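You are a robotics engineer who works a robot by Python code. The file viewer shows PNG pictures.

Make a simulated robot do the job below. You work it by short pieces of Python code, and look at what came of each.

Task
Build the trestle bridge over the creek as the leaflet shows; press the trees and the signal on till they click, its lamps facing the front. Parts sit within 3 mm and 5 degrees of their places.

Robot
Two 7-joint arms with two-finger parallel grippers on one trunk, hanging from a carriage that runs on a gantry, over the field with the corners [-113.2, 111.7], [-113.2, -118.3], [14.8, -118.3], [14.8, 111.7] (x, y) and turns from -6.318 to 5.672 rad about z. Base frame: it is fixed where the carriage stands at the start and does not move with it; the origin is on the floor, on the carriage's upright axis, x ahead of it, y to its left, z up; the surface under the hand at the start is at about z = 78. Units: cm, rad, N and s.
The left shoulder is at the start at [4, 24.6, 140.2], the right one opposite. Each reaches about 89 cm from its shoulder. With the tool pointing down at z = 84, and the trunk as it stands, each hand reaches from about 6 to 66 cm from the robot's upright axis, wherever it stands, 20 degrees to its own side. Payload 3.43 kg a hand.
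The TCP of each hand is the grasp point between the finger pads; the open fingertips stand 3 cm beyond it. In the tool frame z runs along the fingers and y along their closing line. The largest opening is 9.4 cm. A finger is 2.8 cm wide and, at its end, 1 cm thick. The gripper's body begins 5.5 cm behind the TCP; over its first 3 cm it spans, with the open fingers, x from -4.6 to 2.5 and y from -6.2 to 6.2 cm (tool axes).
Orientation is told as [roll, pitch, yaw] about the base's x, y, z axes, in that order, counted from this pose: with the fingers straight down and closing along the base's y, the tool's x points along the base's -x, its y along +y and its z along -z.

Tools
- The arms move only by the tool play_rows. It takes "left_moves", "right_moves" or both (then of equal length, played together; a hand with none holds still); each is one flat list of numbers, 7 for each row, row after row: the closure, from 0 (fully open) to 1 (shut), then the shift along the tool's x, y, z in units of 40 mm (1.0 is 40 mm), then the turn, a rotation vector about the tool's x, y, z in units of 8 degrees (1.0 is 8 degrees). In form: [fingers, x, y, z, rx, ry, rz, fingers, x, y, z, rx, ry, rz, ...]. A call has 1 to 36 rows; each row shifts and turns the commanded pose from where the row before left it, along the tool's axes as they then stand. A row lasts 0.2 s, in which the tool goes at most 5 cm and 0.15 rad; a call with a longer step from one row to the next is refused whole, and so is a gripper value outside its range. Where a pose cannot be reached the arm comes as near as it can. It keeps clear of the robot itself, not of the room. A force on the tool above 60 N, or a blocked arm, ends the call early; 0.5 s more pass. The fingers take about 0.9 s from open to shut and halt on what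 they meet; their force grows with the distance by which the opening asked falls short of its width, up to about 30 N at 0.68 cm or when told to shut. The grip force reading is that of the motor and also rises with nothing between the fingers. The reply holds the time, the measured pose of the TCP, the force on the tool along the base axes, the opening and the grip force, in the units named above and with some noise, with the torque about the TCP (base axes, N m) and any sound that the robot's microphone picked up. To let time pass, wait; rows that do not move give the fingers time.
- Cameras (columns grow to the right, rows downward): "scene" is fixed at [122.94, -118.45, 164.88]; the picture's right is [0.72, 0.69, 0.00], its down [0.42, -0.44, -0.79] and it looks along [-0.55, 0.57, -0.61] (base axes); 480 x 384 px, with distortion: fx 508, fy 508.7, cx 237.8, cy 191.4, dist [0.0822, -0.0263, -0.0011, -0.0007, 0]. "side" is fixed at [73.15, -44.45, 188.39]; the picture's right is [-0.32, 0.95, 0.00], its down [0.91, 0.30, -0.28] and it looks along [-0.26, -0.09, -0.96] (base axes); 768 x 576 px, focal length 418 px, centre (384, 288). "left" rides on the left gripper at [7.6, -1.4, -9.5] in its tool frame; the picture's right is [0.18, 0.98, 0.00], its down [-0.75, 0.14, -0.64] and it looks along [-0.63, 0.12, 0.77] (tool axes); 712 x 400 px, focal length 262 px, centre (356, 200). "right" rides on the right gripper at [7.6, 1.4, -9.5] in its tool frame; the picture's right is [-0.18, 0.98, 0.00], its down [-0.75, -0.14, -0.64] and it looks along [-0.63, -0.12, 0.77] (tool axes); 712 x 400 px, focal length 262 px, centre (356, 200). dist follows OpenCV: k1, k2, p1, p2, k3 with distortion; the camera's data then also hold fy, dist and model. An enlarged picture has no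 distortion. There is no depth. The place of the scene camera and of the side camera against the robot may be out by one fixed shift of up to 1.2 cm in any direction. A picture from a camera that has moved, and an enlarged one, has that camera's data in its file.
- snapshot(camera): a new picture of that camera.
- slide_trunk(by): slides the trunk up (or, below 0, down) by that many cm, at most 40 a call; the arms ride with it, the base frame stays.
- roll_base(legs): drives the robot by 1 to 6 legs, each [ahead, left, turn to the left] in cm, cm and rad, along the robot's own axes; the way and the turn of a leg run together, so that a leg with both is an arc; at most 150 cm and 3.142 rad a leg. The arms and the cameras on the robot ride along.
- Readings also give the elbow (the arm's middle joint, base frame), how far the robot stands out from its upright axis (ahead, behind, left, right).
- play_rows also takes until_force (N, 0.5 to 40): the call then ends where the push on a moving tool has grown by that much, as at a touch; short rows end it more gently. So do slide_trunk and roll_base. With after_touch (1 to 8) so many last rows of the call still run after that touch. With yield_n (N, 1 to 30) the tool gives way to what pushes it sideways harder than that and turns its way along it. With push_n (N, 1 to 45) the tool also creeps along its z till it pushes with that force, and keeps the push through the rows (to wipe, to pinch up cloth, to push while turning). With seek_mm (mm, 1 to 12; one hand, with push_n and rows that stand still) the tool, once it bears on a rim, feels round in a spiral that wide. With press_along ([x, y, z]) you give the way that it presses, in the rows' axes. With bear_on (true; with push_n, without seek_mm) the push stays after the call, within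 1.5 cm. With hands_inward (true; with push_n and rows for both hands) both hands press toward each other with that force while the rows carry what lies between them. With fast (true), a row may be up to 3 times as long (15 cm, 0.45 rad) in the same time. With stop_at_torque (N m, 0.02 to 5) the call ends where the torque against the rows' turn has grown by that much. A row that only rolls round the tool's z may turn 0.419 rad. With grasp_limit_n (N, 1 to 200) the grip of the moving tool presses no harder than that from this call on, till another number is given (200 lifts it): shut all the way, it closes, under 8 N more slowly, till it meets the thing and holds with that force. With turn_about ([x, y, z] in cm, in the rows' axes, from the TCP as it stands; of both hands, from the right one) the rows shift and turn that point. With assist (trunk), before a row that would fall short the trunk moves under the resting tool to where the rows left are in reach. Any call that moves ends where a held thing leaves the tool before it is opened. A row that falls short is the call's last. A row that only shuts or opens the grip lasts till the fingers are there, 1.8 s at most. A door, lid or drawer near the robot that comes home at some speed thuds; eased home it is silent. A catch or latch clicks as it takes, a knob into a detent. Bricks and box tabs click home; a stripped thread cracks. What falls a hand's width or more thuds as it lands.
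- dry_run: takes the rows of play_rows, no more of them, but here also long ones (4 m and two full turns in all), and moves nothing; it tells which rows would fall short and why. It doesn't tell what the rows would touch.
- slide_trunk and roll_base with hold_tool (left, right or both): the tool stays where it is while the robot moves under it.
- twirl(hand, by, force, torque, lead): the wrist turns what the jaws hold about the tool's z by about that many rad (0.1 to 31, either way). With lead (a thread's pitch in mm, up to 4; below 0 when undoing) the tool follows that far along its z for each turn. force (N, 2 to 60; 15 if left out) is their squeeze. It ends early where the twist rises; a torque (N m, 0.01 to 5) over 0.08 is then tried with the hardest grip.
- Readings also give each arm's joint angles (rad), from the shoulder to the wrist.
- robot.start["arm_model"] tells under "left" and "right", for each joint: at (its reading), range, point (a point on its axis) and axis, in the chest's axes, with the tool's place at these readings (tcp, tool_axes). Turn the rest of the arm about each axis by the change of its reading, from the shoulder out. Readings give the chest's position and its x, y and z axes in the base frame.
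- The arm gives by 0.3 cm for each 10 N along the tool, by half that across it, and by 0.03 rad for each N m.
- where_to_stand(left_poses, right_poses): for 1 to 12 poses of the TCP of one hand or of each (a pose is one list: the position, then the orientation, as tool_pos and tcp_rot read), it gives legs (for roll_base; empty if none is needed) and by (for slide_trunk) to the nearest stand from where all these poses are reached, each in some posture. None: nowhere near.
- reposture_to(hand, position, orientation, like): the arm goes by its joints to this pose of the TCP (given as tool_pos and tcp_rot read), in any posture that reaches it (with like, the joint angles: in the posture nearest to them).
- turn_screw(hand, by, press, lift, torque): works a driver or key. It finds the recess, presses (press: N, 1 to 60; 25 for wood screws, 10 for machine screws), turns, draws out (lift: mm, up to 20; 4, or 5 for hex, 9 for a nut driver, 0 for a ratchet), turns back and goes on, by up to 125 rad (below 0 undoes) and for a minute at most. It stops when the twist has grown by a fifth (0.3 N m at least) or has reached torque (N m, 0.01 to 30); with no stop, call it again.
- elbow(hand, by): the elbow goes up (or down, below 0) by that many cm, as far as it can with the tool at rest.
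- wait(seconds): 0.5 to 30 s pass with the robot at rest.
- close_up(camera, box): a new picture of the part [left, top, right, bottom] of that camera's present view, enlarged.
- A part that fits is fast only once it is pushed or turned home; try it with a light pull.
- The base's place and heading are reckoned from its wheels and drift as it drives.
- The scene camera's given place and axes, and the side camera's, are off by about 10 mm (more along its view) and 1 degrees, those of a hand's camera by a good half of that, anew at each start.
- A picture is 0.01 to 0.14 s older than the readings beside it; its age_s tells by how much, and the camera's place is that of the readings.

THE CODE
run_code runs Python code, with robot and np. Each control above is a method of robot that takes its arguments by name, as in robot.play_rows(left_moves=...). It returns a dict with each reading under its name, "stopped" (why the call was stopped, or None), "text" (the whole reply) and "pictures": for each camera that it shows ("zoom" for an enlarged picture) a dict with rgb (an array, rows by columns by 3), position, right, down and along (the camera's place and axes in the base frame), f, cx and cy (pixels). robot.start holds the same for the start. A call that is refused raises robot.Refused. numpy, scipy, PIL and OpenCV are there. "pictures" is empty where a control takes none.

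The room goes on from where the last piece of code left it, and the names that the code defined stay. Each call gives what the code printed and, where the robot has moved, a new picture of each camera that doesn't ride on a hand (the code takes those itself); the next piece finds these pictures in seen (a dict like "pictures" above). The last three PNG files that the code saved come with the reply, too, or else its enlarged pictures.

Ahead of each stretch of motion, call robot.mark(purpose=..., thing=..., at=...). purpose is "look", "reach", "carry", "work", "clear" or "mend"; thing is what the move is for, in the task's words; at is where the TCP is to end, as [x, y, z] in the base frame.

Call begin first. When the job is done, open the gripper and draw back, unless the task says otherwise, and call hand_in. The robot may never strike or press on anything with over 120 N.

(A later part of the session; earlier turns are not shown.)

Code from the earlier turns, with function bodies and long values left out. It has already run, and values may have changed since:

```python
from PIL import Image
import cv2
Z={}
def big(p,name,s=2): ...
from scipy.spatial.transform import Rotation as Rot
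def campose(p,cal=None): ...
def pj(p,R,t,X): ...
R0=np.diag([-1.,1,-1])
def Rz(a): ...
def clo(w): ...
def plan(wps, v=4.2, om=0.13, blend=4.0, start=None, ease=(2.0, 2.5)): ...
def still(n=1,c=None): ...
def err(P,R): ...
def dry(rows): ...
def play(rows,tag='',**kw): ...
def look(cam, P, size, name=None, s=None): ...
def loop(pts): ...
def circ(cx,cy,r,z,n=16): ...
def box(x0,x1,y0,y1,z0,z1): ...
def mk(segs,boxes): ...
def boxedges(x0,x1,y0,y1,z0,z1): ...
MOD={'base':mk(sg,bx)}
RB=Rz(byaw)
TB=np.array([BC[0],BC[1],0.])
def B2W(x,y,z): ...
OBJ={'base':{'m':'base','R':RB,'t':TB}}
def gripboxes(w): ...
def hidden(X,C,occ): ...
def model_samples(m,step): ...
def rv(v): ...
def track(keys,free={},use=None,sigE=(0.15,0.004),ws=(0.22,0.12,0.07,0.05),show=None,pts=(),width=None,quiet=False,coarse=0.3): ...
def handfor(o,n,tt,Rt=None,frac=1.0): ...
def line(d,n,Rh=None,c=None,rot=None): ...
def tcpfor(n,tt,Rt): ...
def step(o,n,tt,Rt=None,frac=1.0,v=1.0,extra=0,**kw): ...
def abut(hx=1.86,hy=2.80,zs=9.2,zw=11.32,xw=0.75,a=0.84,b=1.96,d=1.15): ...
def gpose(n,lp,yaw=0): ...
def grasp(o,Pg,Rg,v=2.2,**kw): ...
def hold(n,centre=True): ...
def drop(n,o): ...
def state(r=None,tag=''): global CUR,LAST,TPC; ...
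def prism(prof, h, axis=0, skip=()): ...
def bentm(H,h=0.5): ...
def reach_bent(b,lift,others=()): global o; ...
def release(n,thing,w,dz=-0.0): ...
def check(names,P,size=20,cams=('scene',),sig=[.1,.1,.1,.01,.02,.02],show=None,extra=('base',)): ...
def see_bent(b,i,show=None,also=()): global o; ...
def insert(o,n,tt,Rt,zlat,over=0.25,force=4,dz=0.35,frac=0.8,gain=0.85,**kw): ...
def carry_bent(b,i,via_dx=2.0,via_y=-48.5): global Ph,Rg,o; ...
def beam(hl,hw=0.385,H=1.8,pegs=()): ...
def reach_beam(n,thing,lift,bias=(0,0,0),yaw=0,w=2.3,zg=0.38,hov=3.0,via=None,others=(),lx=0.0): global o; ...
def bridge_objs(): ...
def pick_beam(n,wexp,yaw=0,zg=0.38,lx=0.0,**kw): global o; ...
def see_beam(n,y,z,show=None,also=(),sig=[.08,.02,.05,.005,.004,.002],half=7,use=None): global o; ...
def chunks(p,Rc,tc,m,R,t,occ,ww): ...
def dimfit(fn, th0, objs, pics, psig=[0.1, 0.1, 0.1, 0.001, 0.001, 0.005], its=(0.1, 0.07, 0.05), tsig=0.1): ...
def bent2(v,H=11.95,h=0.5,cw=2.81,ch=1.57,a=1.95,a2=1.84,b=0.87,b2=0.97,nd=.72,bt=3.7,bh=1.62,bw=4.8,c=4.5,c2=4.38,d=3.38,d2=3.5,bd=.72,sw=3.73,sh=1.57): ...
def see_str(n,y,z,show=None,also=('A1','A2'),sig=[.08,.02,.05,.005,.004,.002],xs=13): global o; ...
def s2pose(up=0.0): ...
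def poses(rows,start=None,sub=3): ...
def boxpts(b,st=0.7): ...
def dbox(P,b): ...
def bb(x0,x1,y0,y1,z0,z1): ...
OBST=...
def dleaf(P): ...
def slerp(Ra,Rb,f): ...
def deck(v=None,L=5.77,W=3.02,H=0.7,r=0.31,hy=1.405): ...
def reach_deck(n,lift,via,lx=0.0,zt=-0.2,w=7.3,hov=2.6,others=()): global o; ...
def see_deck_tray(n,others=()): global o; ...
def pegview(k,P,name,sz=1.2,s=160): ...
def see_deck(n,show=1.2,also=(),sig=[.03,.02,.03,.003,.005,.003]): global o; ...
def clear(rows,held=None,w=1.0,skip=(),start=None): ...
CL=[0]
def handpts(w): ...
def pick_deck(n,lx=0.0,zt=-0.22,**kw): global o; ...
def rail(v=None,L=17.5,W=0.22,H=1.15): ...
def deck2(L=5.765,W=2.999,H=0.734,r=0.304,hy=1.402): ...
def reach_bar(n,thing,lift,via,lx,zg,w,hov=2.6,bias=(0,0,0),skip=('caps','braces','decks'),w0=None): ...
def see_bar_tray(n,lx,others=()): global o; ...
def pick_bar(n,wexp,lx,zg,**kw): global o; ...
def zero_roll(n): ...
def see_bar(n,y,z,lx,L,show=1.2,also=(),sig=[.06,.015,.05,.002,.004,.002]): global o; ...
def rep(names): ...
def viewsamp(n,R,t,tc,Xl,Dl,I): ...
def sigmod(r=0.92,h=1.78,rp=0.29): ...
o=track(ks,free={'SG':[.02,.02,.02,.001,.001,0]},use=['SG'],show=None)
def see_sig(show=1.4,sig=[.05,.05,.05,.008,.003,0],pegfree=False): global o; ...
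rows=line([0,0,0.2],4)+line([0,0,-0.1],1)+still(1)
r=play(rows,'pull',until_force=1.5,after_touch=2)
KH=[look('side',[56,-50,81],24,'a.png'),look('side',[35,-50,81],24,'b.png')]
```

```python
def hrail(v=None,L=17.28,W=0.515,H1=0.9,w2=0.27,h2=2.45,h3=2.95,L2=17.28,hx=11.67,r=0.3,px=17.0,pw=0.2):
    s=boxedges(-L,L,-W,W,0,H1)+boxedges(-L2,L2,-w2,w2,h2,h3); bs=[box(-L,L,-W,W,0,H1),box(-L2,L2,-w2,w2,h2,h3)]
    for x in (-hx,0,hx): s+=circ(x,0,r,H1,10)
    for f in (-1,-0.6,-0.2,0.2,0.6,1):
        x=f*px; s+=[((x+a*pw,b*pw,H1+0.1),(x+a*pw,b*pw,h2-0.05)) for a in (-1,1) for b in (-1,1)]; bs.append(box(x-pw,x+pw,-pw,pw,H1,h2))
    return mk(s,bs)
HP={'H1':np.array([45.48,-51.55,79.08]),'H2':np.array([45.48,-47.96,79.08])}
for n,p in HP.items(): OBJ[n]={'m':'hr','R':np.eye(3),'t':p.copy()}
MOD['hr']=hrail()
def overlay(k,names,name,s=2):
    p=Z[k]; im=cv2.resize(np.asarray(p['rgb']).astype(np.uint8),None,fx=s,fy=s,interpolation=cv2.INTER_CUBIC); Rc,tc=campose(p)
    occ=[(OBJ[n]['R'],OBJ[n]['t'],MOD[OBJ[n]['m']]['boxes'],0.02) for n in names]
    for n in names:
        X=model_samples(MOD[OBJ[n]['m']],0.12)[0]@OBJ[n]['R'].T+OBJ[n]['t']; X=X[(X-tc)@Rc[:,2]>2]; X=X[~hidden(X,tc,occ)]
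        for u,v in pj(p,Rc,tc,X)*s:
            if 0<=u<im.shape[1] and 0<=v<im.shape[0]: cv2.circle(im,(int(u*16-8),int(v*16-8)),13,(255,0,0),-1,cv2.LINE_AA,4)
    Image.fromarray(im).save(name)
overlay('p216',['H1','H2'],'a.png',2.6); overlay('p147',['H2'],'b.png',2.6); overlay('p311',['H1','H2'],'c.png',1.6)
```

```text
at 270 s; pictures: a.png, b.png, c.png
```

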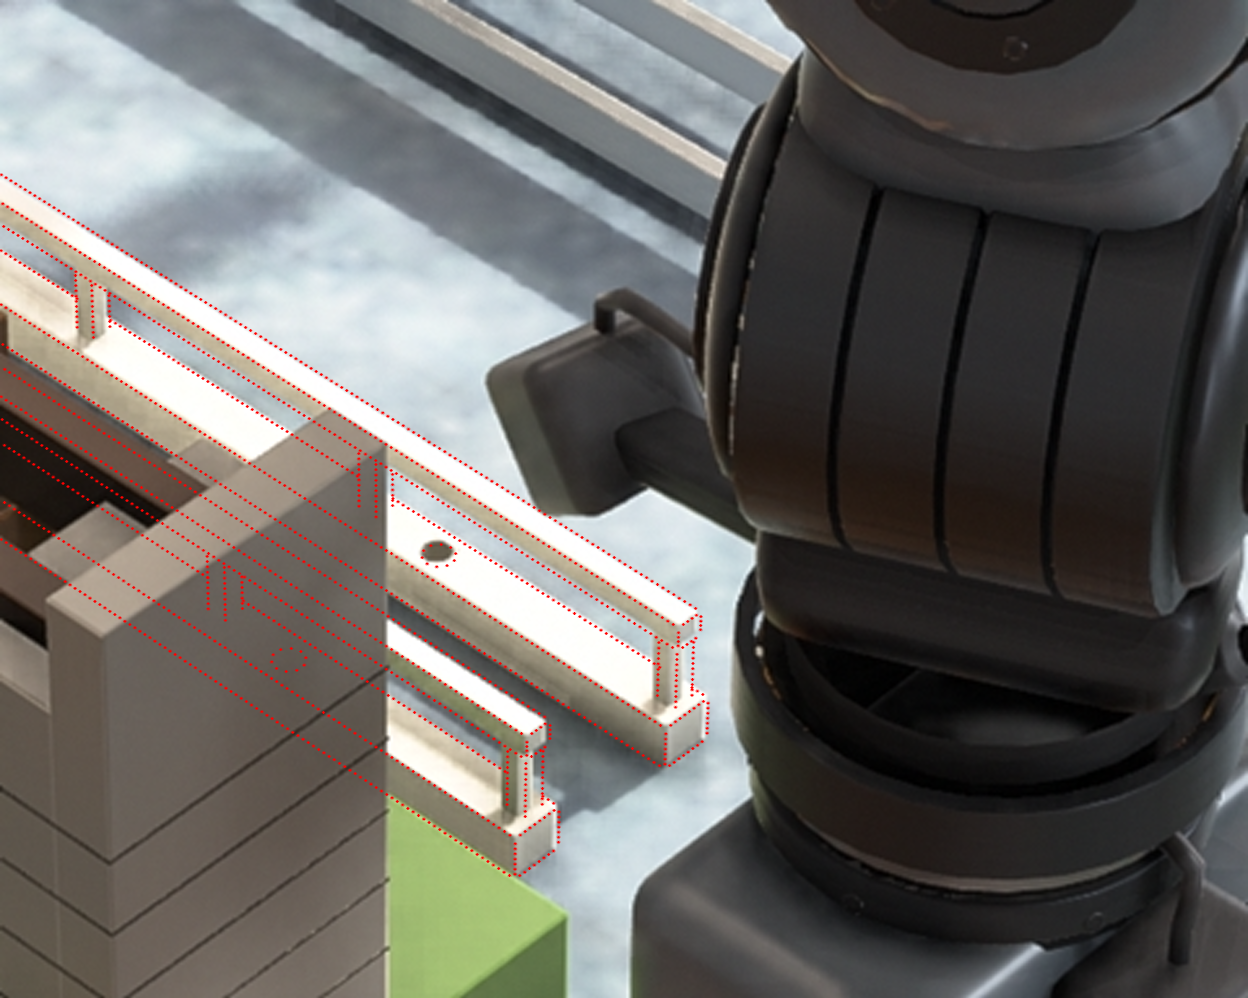

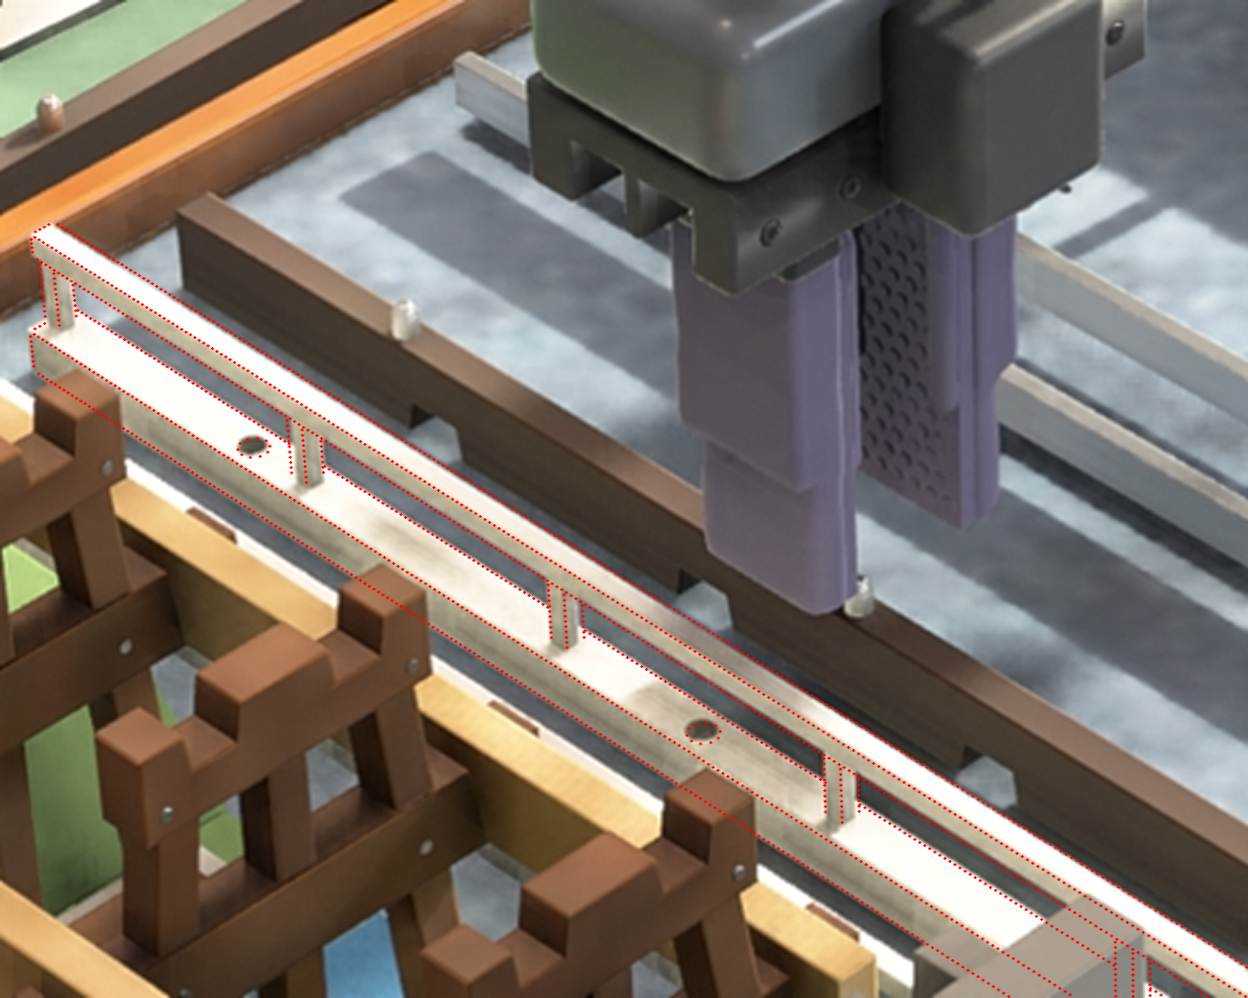

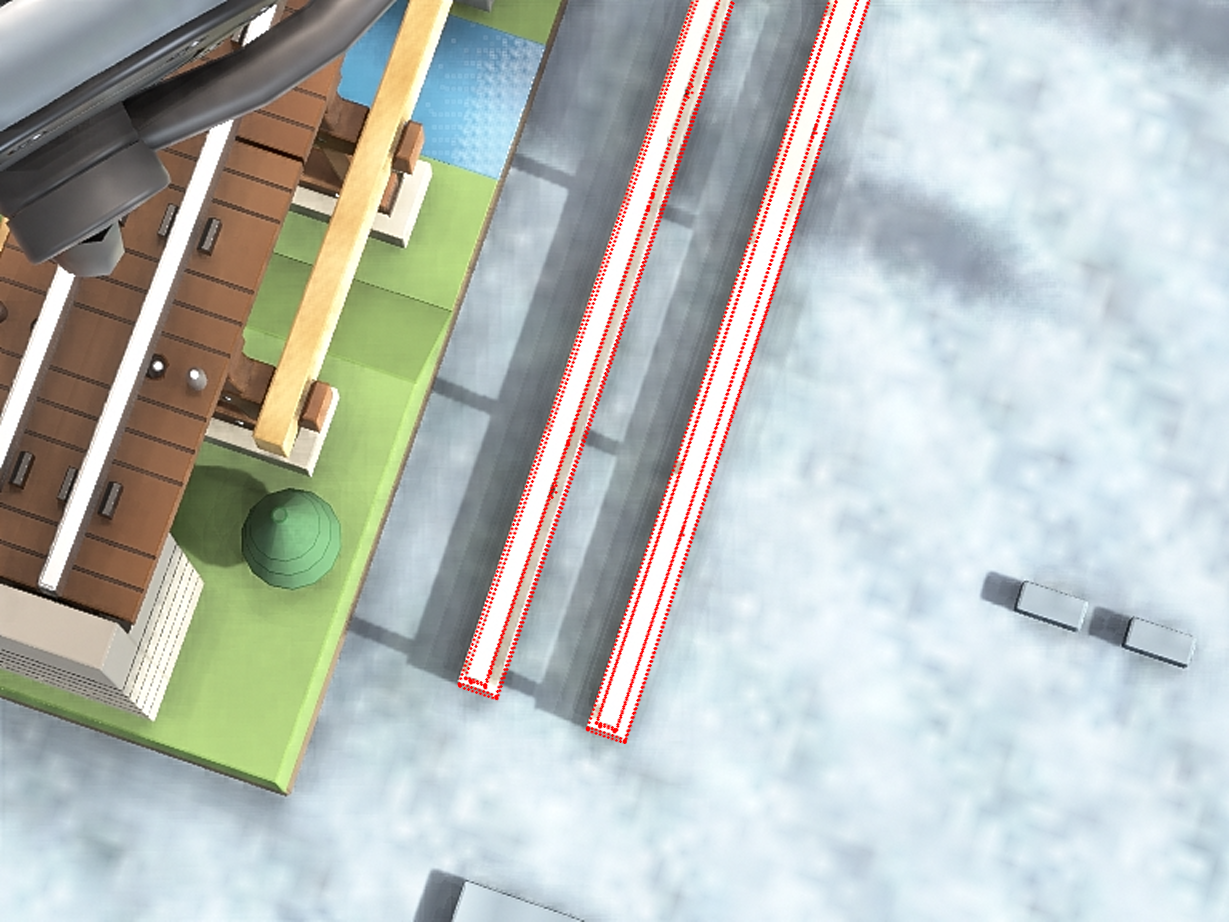

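```python
pics=[('p147',['H2'],2.3),('p148',['H2'],2.3),('p236',['H2'],6),('p216',['H2'],6),('p311',['H1','H2'],1),('p312',['H1','H2'],1),('p149',['H1','H2'],2.27),('p155',['H1','H2'],0.71),('p251',['H1','H2'],0.4),('p210',['H1','H2'],6),('p222',['H1','H2'],6),('p277',['H1','H2'],0.4)]
th0=dict(L=17.28,W=0.515,H1=0.9,w2=0.27,h2=2.45,h3=2.95,L2=17.28,hx=11.67,r=0.3,px=17.0,pw=0.2)
thH=dimfit(hrail,th0,{n:('d',np.eye(3),p) for n,p in HP.items()},pics,psig=[.1,.1,.03,.001,.001,.003],tsig=0.06)
MOD['hr']=hrail(**thH)
o_=track(['p311','p312'],free={n:[.1,.1,.01,.001,.001,.003] for n in HP},use=list(HP),show=None); print(OBJ['H1']['t'],OBJ['H2']['t'])
overlay('p147',['H2'],'b.png',2.6)
```

```text
cost/n 0.4783608731494865
cost/n 0.19276769167347807
cost/n 0.19897298728149007
{'L': 17.293, 'W': 0.515, 'H1': 0.958, 'w2': 0.241, 'h2': 2.5, 'h3': 2.958, 'L2': 17.275, 'hx': 11.659, 'r': 0.287, 'px': 16.905, 'pw': 0.186}
{'H1': array([ 45.45, -51.59,  79.03]), 'H2': array([ 45.46, -47.98,  79.08])}
 fit: p311/H1:228,0.16mm p311/H2:213,0.10mm p312/H1:243,0.15mm p312/H2:221,0.10mm
 hand err [0. 0. 0. 0. 0. 0.] sd [0.15 0.15 0.15 4.   4.   4.  ]
 H1: moved [-0.04 -0.03 -0.   -1.45 -0.12  0.89] sd [0.01 0.   0.01 0.9  0.98 0.24] | in base frame [-2.21 10.14 79.08] rpy mrad [-1.5 -0.1 -0.5]
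 H2: moved [-0.02 -0.02 -0.   -1.23 -0.19  0.76] sd [0.02 0.   0.01 0.89 0.98 0.23] | in base frame [-2.19 13.74 79.08] rpy mrad [-1.2 -0.2 -0.6]
[ 45.439 -51.582  79.08 ] [ 45.457 -47.976  79.079]
at 270 s; pictures: b.png
```

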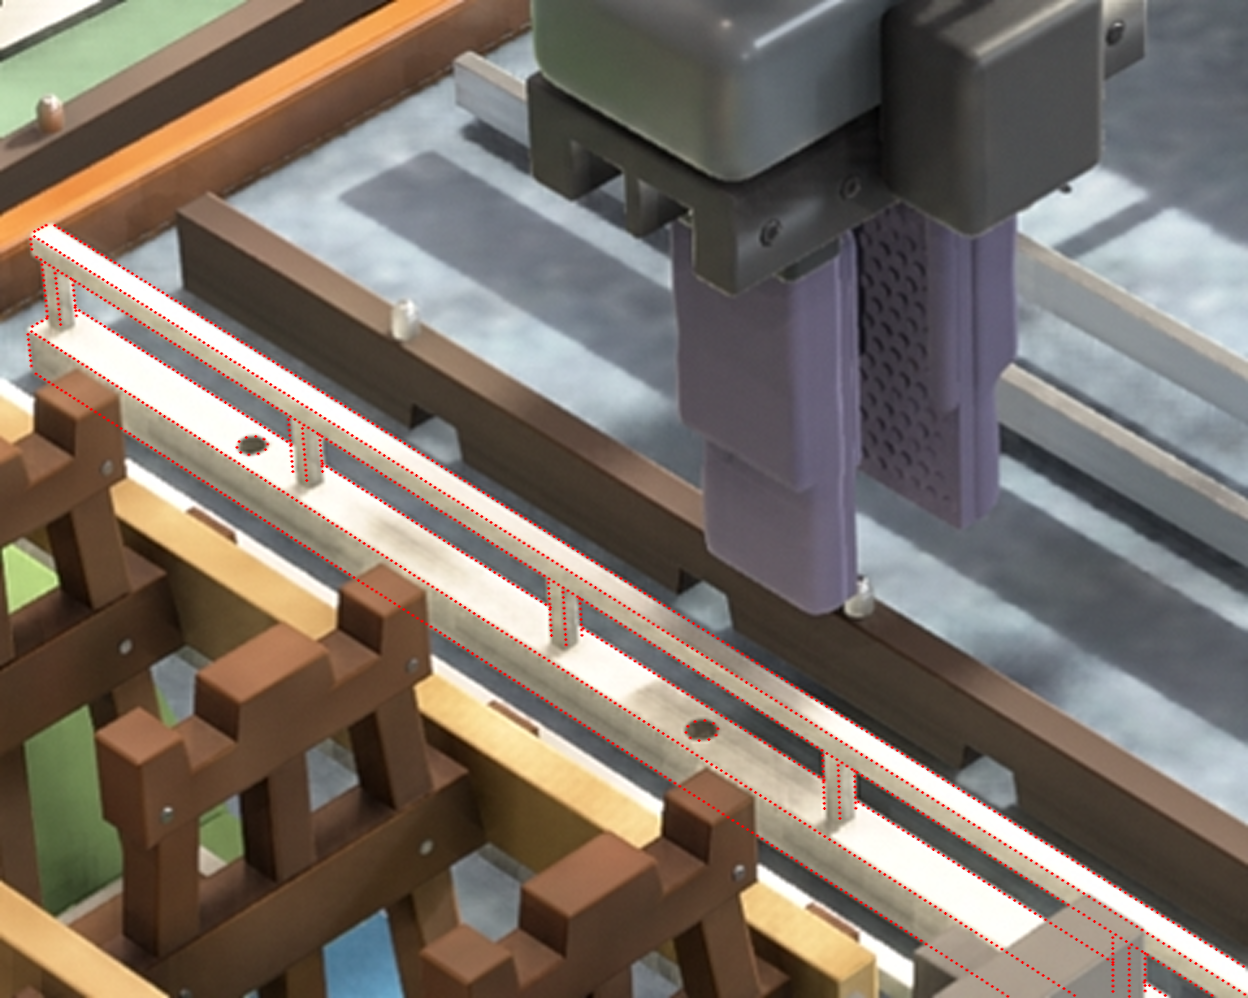

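```python
OBST['signal']=bb(16.55,17.6,-5.4,-4.25,83,96.95); OBST['H1']=[28.1,62.8,-52.1,-51.05,79,82.05]; OBST['H2']=[28.1,62.8,-48.5,-47.45,79,82.05]
release('SG','signal',2.8); print([l for l in LAST['text'].split('\n') if 'heard' in l])
ZG=1.7
Pg,Rg=gpose('H1',[0,0,ZG+3.0]); Ph=Pg+[0,0.15,2.8]
rows=plan([(CUR[0]+[0,0,4.8],),([48.5,-51.0,100.8],slerp(CUR[1],Rg,0.9)),(Ph+[0,0.3,6],Rg,clo(2.0)),(Ph,)],blend=[1.4,4,2.2],om=0.145); print(len(rows))
clear(rows,w=2.8,skip=('H1',),start=CUR)
ps=poses(rows,CUR); X=handpts(2.8); print([[round(float(dbox(X@R.T+p,OBST[k]).min()),1) for p,R in ps[::3]] for k in ('signal','decks')]); print(dry(rows)[1][:100])
k=look('scene',OBJ['SG']['t']+[0,0,7],20,'a.png')
```

```text
open pos [ 64.79 -66.33  97.49] rpy [ 0.005 -0.003  1.575] F [0.0, -0.2, -0.1] M [0.03, 0.0, 0.03] w 2.78 g 0.1 t 271.9
[]
17
hand {'signal': (0.8, 0.0), 'A2': (0.6, 0.0), 'caps': (0.8, 0.0), 'braces': (2.6, 17.0), 'decks': (0.2, 0.0), 'bank': (1.2, 17.0), 'H2': (1.6, 17.0)}
[[0.8, 0.8, 1.8, 2.2, 2.2, 3.5, 5.6, 7.8, 10.0, 12.0, 14.0, 16.1, 17.7, 18.6, 18.9, 19.2, 19.1, 19.1], [0.2, 0.7, 3.7, 4.3, 4.2, 4.0, 3.9, 3.7, 3.6, 3.4, 3.6, 4.3, 4.8, 5.1, 4.7, 2.8, 2.6, 2.6]]
every row is in reach
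at 272 s; pictures: scene, side, a.png
```

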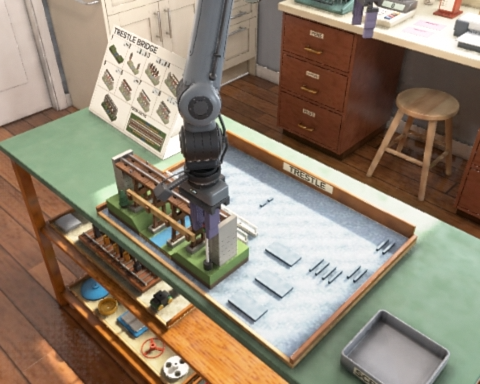

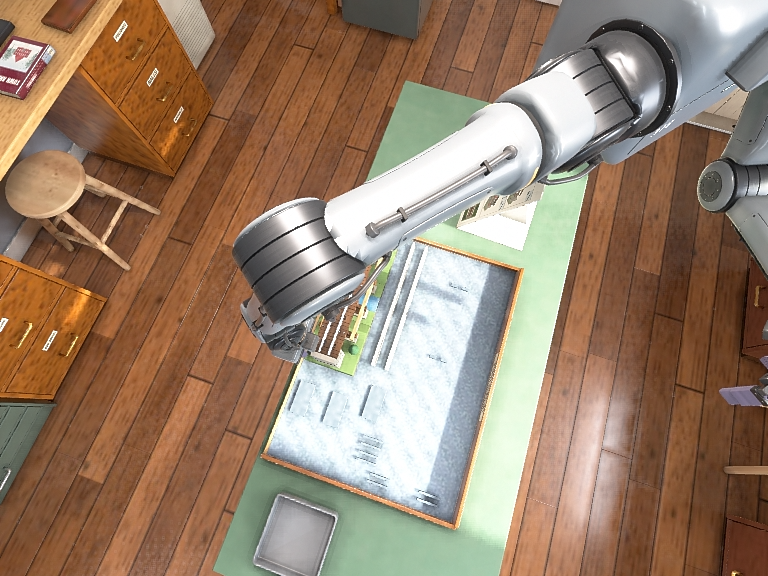

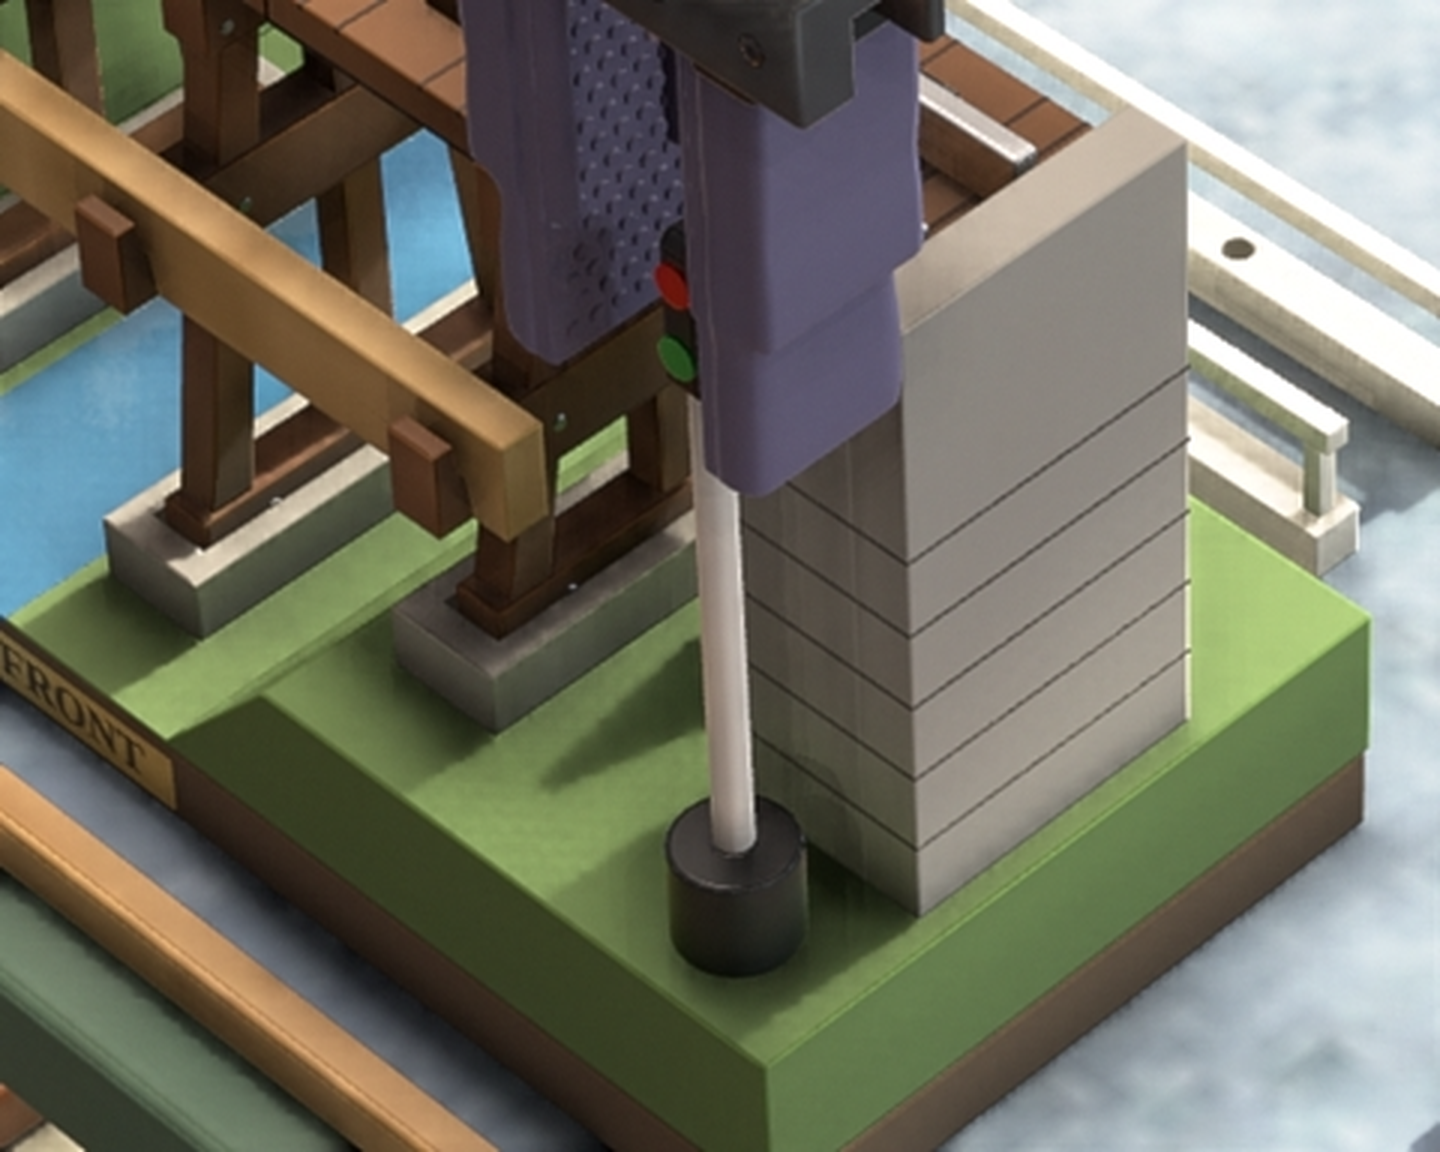

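```python
robot.mark(purpose='reach',thing='railing',at=Pg.round(1).tolist())
play(rows); err(Ph,Rg); print(LAST['right_joint angles'], [l for l in LAST['text'].split('\n') if 'heard' in l])
def see_hr_tray(n,others=()):
    global o
    c=OBJ[n]['t']
    ks=[look('right',c+[-2,0,1.5],24),look('scene',c+[14,1,1],20)]
    o=track(ks,free={n:[.02,.015,.005,0,0,.001]},use=[n,*others],show=1.3)
see_hr_tray('H1',['H2','base','G2','B1','B3']); print(o['hand'][0],Ph)
ks=[look('scene',OBJ['SG']['t']+[0,0,7],20,'c.png')]
o_=track(ks,free={'SG':[.03,.03,.03,.01,.01,0]},use=['SG','base','A2'],show=None)
```

```text
pos [ 45.53 -51.5   86.38] rpy [0.006 0.004 0.003] F [0.4, 0.1, 0.4] M [-0.01, 0.01, -0.01] w 2.0 g 0.0 t 275.6
  err pos [ 0.087 -0.076 -0.199] rot mrad [5.7 4.1 2.3]
[-0.087, 1.375, -1.688, 1.895, 0.234, -0.506, 2.368] []
 fit: p314/H1:127,0.20mm p314/H2:82,0.09mm p314/base:37,0.04mm p314/G2:16,0.12mm p314/B1:31,0.18mm p315/H1:51,0.08mm p315/H2:149,0.08mm p315/base:6,0.05mm
 hand err [-0.03 -0.04  0.01  1.53 -0.35 -1.13] sd [0.01 0.01 0.01 1.84 2.05 0.87]
 H1: moved [ 0.01  0.   -0.   -0.    0.   -1.07] sd [0.01 0.   0.   0.   0.   0.51] | in base frame [-2.2  10.14 79.08] rpy mrad [-1.5 -0.1 -1.6]
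[ 45.494 -51.538  86.387] [ 45.439 -51.425  86.58 ]
 fit: p316/SG:65,0.15mm p316/base:72,0.09mm p316/A2:85,0.16mm
 hand err [0. 0. 0. 0. 0. 0.] sd [0.15 0.15 0.15 4.   4.   4.  ]
 SG: moved [ 0.   -0.   -0.    0.37 -0.13 -0.  ] sd [0.02 0.02 0.02 6.23 6.93 0.  ] | in base frame [17.08 -4.75 83.44] rpy mrad [-2.4  0.3  2. ]
at 276 s; pictures: scene, side, a.png, b.png, c.png
```

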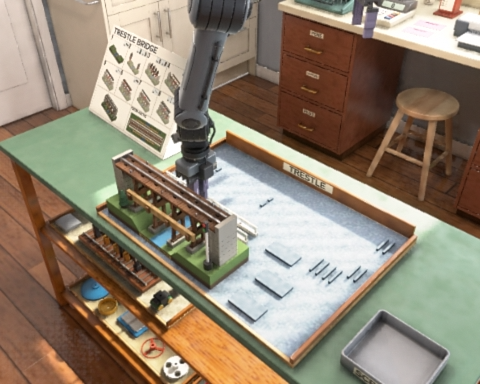

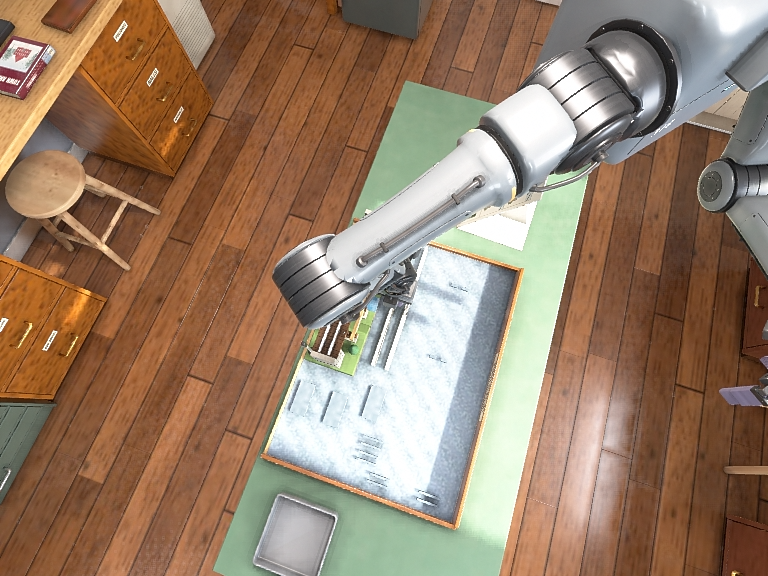

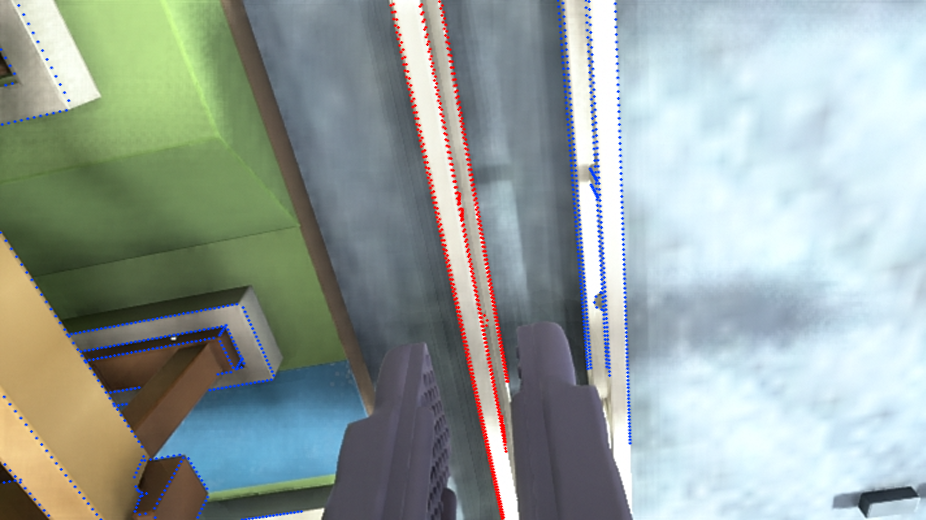

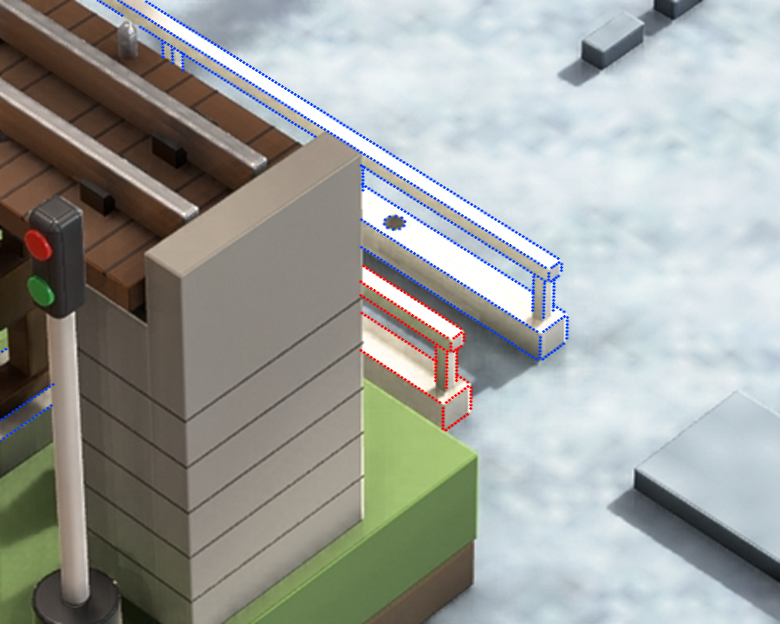

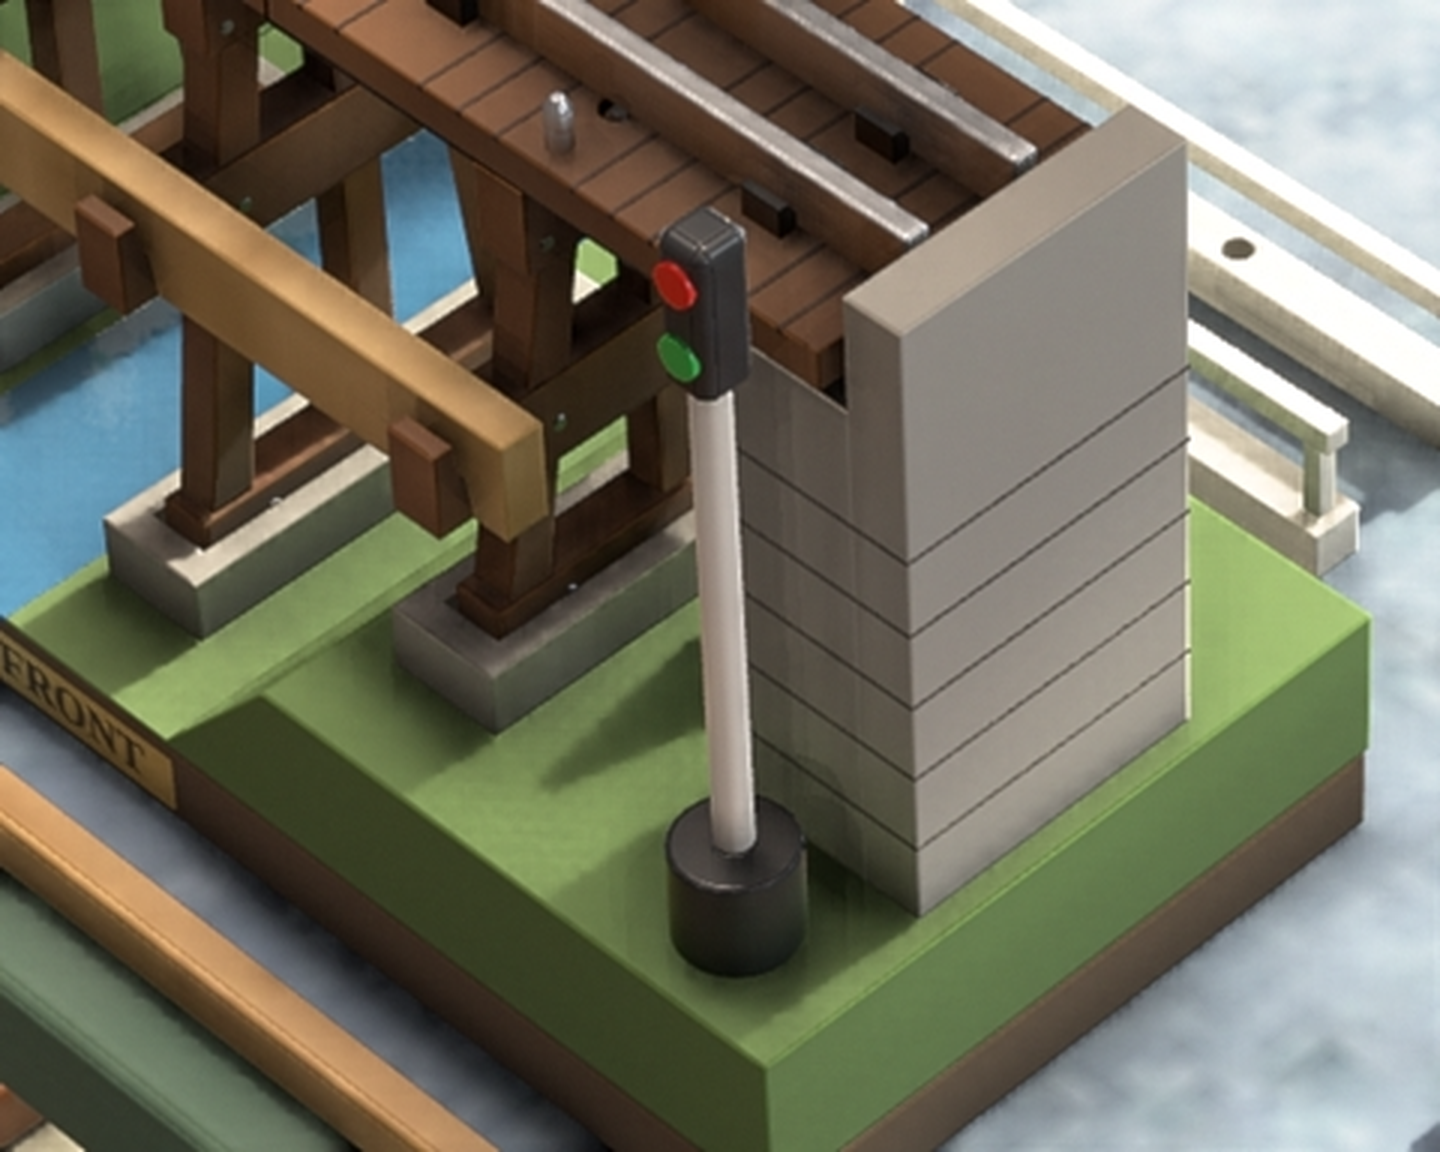

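```python
def pick_hr(n,others=()):
    global o
    Pg,Rg=gpose(n,[0,0,ZG+3.0]); grasp(o,Pg,Rg,v=1.4); c=OBJ[n]['t'].copy()
    if abs(LAST['right_grip_width']-0.43)>0.15: print('NOT GRIPPED?'); return False
    hold(n)
    ks=[look('right',c+[-2,0,1.5],24),look('scene',c+[14,1,1],20)]
    o=track(ks,free={n:[.15,.03,.12,.02,.005,.004]},use=[n,*others],show=1.2); print(OBJ[n]['t'],np.round(Rot.from_matrix(R0@OBJ[n]['R']).as_rotvec()*1e3,1)); return True
pick_hr('H1',['H2','base','G2','B1'])
# the front pegs of the decks, as the scene camera sees them
ks=[look('scene',B2W(x,-1,94),18) for x in (-12,0,12)]
o_=track(ks,free={n:[.02,.02,.005,.001,.001,.003] for n in ('D1','D2','D3')},use=bridge_objs(),show=None,quiet=True); rep(('D3','D2','D1'))
ims=[np.hstack([pegview(k,OBJ[n]['t']+OBJ[n]['R']@[0,y,0.734],'') for k,n in zip(ks,('D3','D2','D1'))]) for y in (2.51,-2.51)]
Image.fromarray(np.vstack(ims)).resize((1152,1088)).save('c.png')
```

```text
grip pos [ 45.49 -51.48  83.84] rpy [-0.002 -0.001  0.004] F [-0.6, -0.2, -0.1] M [0.01, -0.04, -0.01] w 0.39 g 30.0 t 277.6
in hand [0.044 0.    4.765]
 fit: p317/H1:69,0.15mm p317/H2:123,0.09mm p317/base:54,0.04mm p317/G2:6,0.17mm p317/B1:24,0.17mm p318/H1:56,0.08mm p318/H2:150,0.07mm p318/base:6,0.03mm
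 hand err [-0.08 -0.13 -0.09  1.65  0.92 -1.17] sd [0.01 0.01 0.01 1.97 1.78 0.81]
 H1: moved [ 0.1   0.    0.14 -5.27  0.52  2.73] sd [0.04 0.01 0.06 3.92 3.68 1.89] | in base frame [-2.18 10.11 79.13] rpy mrad [-5.1  1.3 -0. ]
[-0.059  0.004  4.63 ] [-4.9  1.9 -1.2]
D3 [-11.65   0.03  93.04] [ 3.8  0.3 -2.2]
D2 [ 0.07 -0.02 93.06] [ 2.6  0.4 -3.6]
D1 [11.71 -0.07 93.06] [ 2.7 -2.1 -5.1]
at 278 s; pictures: scene, side, a.png, b.png, c.png
```

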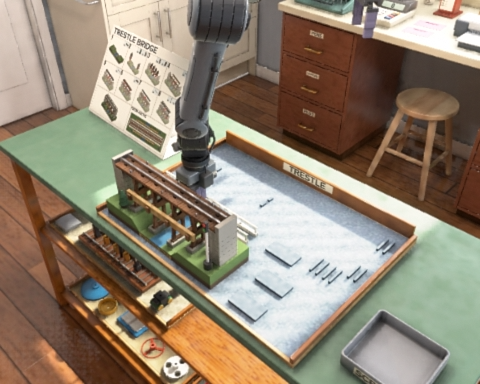

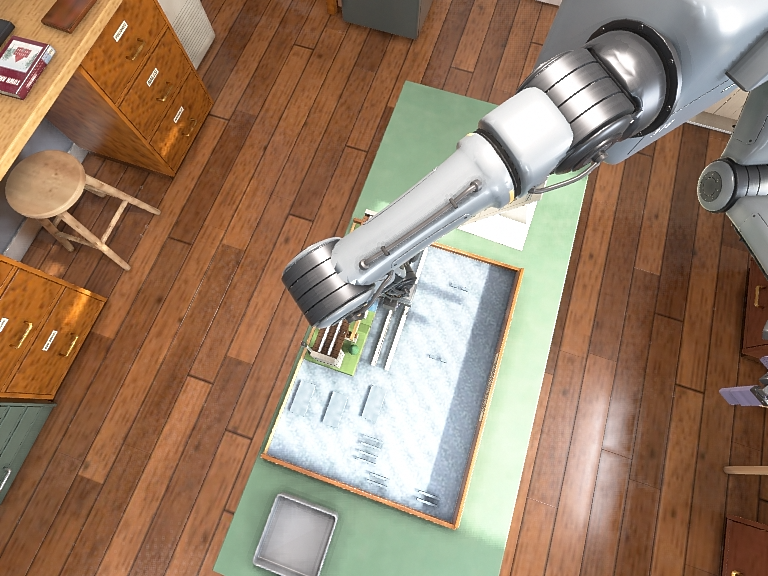

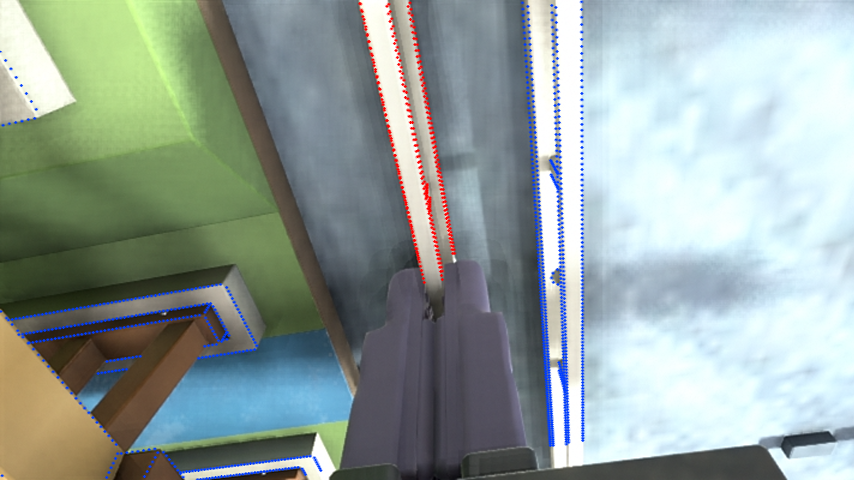

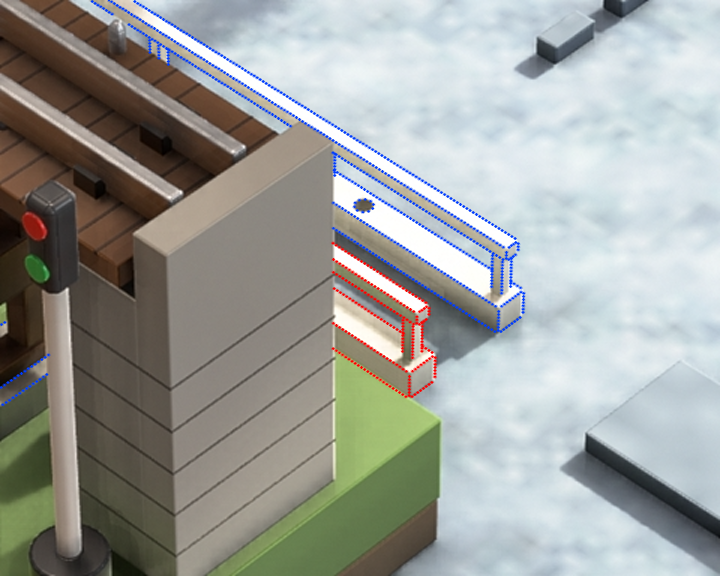

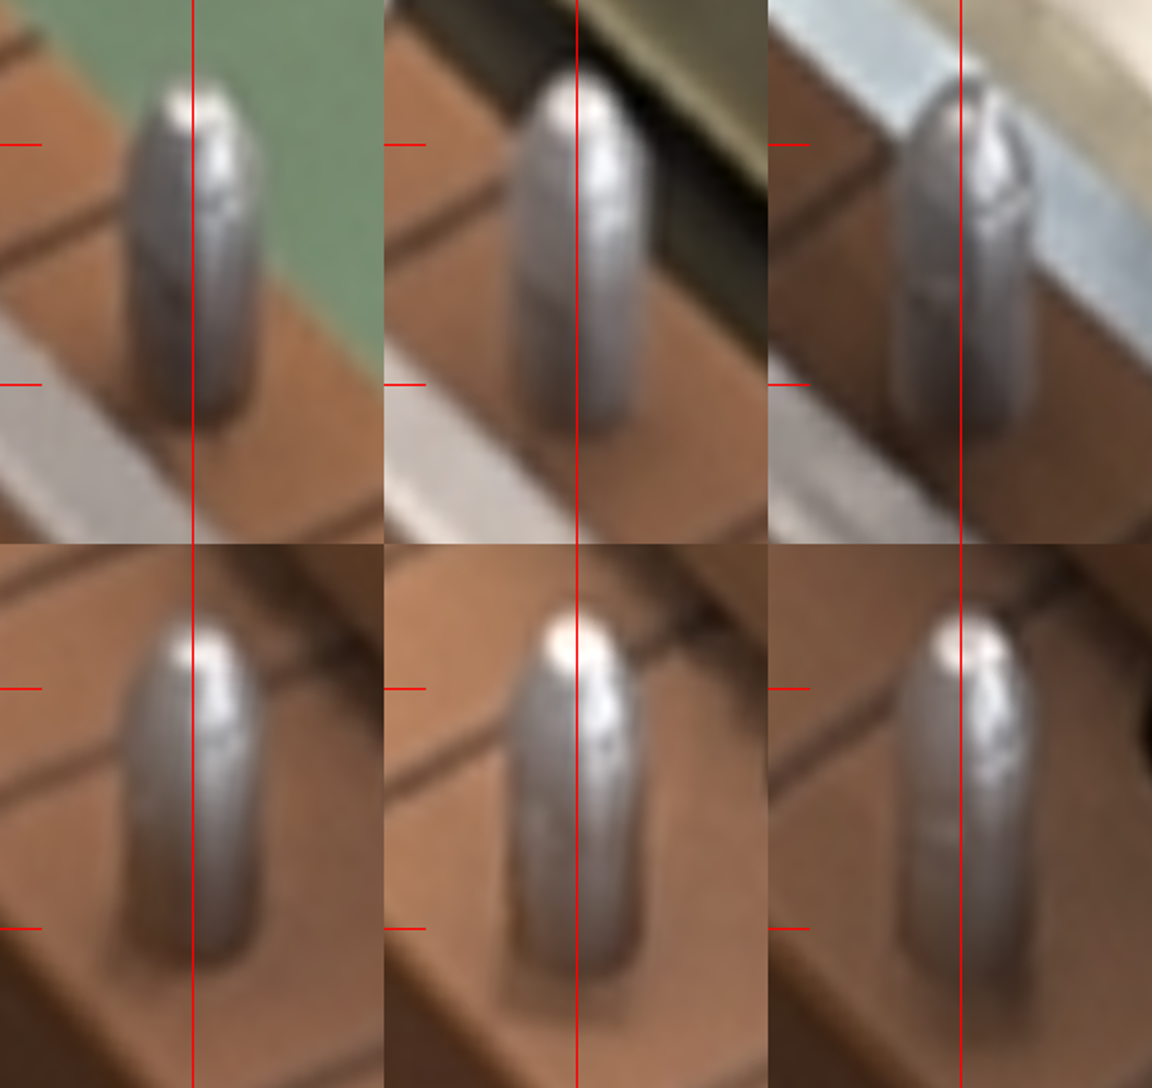

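```python
def hr_target(y):
    P=np.array([(OBJ[n]['t']+OBJ[n]['R']@[0,y,0.734]-TB)@RB for n in ('D3','D2','D1')]); c=P.mean(0); yaw=np.polyfit(P[:,0],P[:,1],1)[0]
    print('pegs',np.round(P,2).tolist(),'yaw',round(yaw*1e3,1)); return c,RB@Rz(yaw)
HT,HR=hr_target(-2.51); HT[2]=93.78
Ph,Rh=tcpfor('H1',B2W(HT[0],HT[1]+0.17,95.55),HR)
robot.mark(purpose='carry',thing='railing',at=(Ph-[0,0,1.8]).round(1).tolist())
wps=[(CUR[0]+[0,0.4,6],),([46.5,-52.0,101.8],Rh),(Ph+[0,0.8,1.6],),(Ph,)]
rows=plan(wps,blend=[3,4,1.2],v=3.6,ease=(2,3)); print(len(rows)); clear(rows,('H1',[-17.3,17.3,-.52,.52,0,2.96]),w=0.4,skip=('caps','H1')); assert CL[0]>0.5
play(rows); err(Ph,Rh); print(LAST['right_joint angles'])
def see_hr(n,show=1.2,also=(),sig=[.05,.02,.05,.008,.004,.002]):
    global o
    y=HT[1]; z=95.3
    ks=[look('scene',B2W(-12,y,z),20),look('scene',B2W(12,y,z),20),look('right',B2W(-2.5,y*0.6,z-0.5),22),look('scene',B2W(0,y,z),20)]
    fr={n:sig}; fr.update({m:[.02,.02,.005,.001,.001,.003] for m in also})
    o=track(ks,free=fr,use=[m for m in bridge_objs() if m!='PEG']+[n],show=show,coarse=0.2,quiet=True)
    t,R=o[n]; print('  pose',np.round((t-TB)@RB,2),np.round(Rot.from_matrix(RB.T@R).as_euler('xyz')*1e3,1),'hand err',np.round(o['hand'][0]-o['rep'][0],2))
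    print('  holes minus pegs',[np.round((t+R@[x,0,0]-(OBJ[d]['t']+OBJ[d]['R']@[0,np.sign(y)*2.51,0.734]))@RB,2).tolist() for x,d in zip((-11.66,0,11.66),('D3','D2','D1'))])
see_hr('H1')
```

```text
pegs [[-11.66, -2.48, 93.77], [0.06, -2.54, 93.79], [11.7, -2.58, 93.78]] yaw -4.2
11
hand {'braces': (0.6, 0.0), 'decks': (2.2, 11.0), 'bank': (1.8, 0.0), 'H2': (1.8, 1.3)}
H1 {'signal': (1.1, 11.0), 'A1': (0.7, 11.0), 'A2': (0.6, 11.0), 'braces': (4.8, 0.3), 'leftwall': (1.6, 1.3), 'tree2': (3.7, 1.0), 'decks': (0.6, 11.0), 'bank': (2.9, 0.3), 'H2': (2.4, 2.0)}
 pos [ 47.44 -64.06 100.43] rpy [-0.002 -0.003 -0.004] F [-0.9, -0.1, -1.0] M [0.03, 0.02, 0.04] w 0.39 g 30.1 t 280.1
  err pos [-0.197  0.044  0.254] rot mrad [-7.1 -0.8 -2.6]
[-0.213, 1.751, -1.936, 2.044, 0.586, -0.222, 2.248]
  pose [-0.19 -2.46 95.67] [-5.4 -1.3 -5.3] hand err [-0.01 -0.13 -0.13]
  holes minus pegs [[-0.2, 0.08, 1.89], [-0.25, 0.07, 1.88], [-0.23, 0.06, 1.91]]
at 280 s; pictures: scene, side, a.png, b.png, c.png
```

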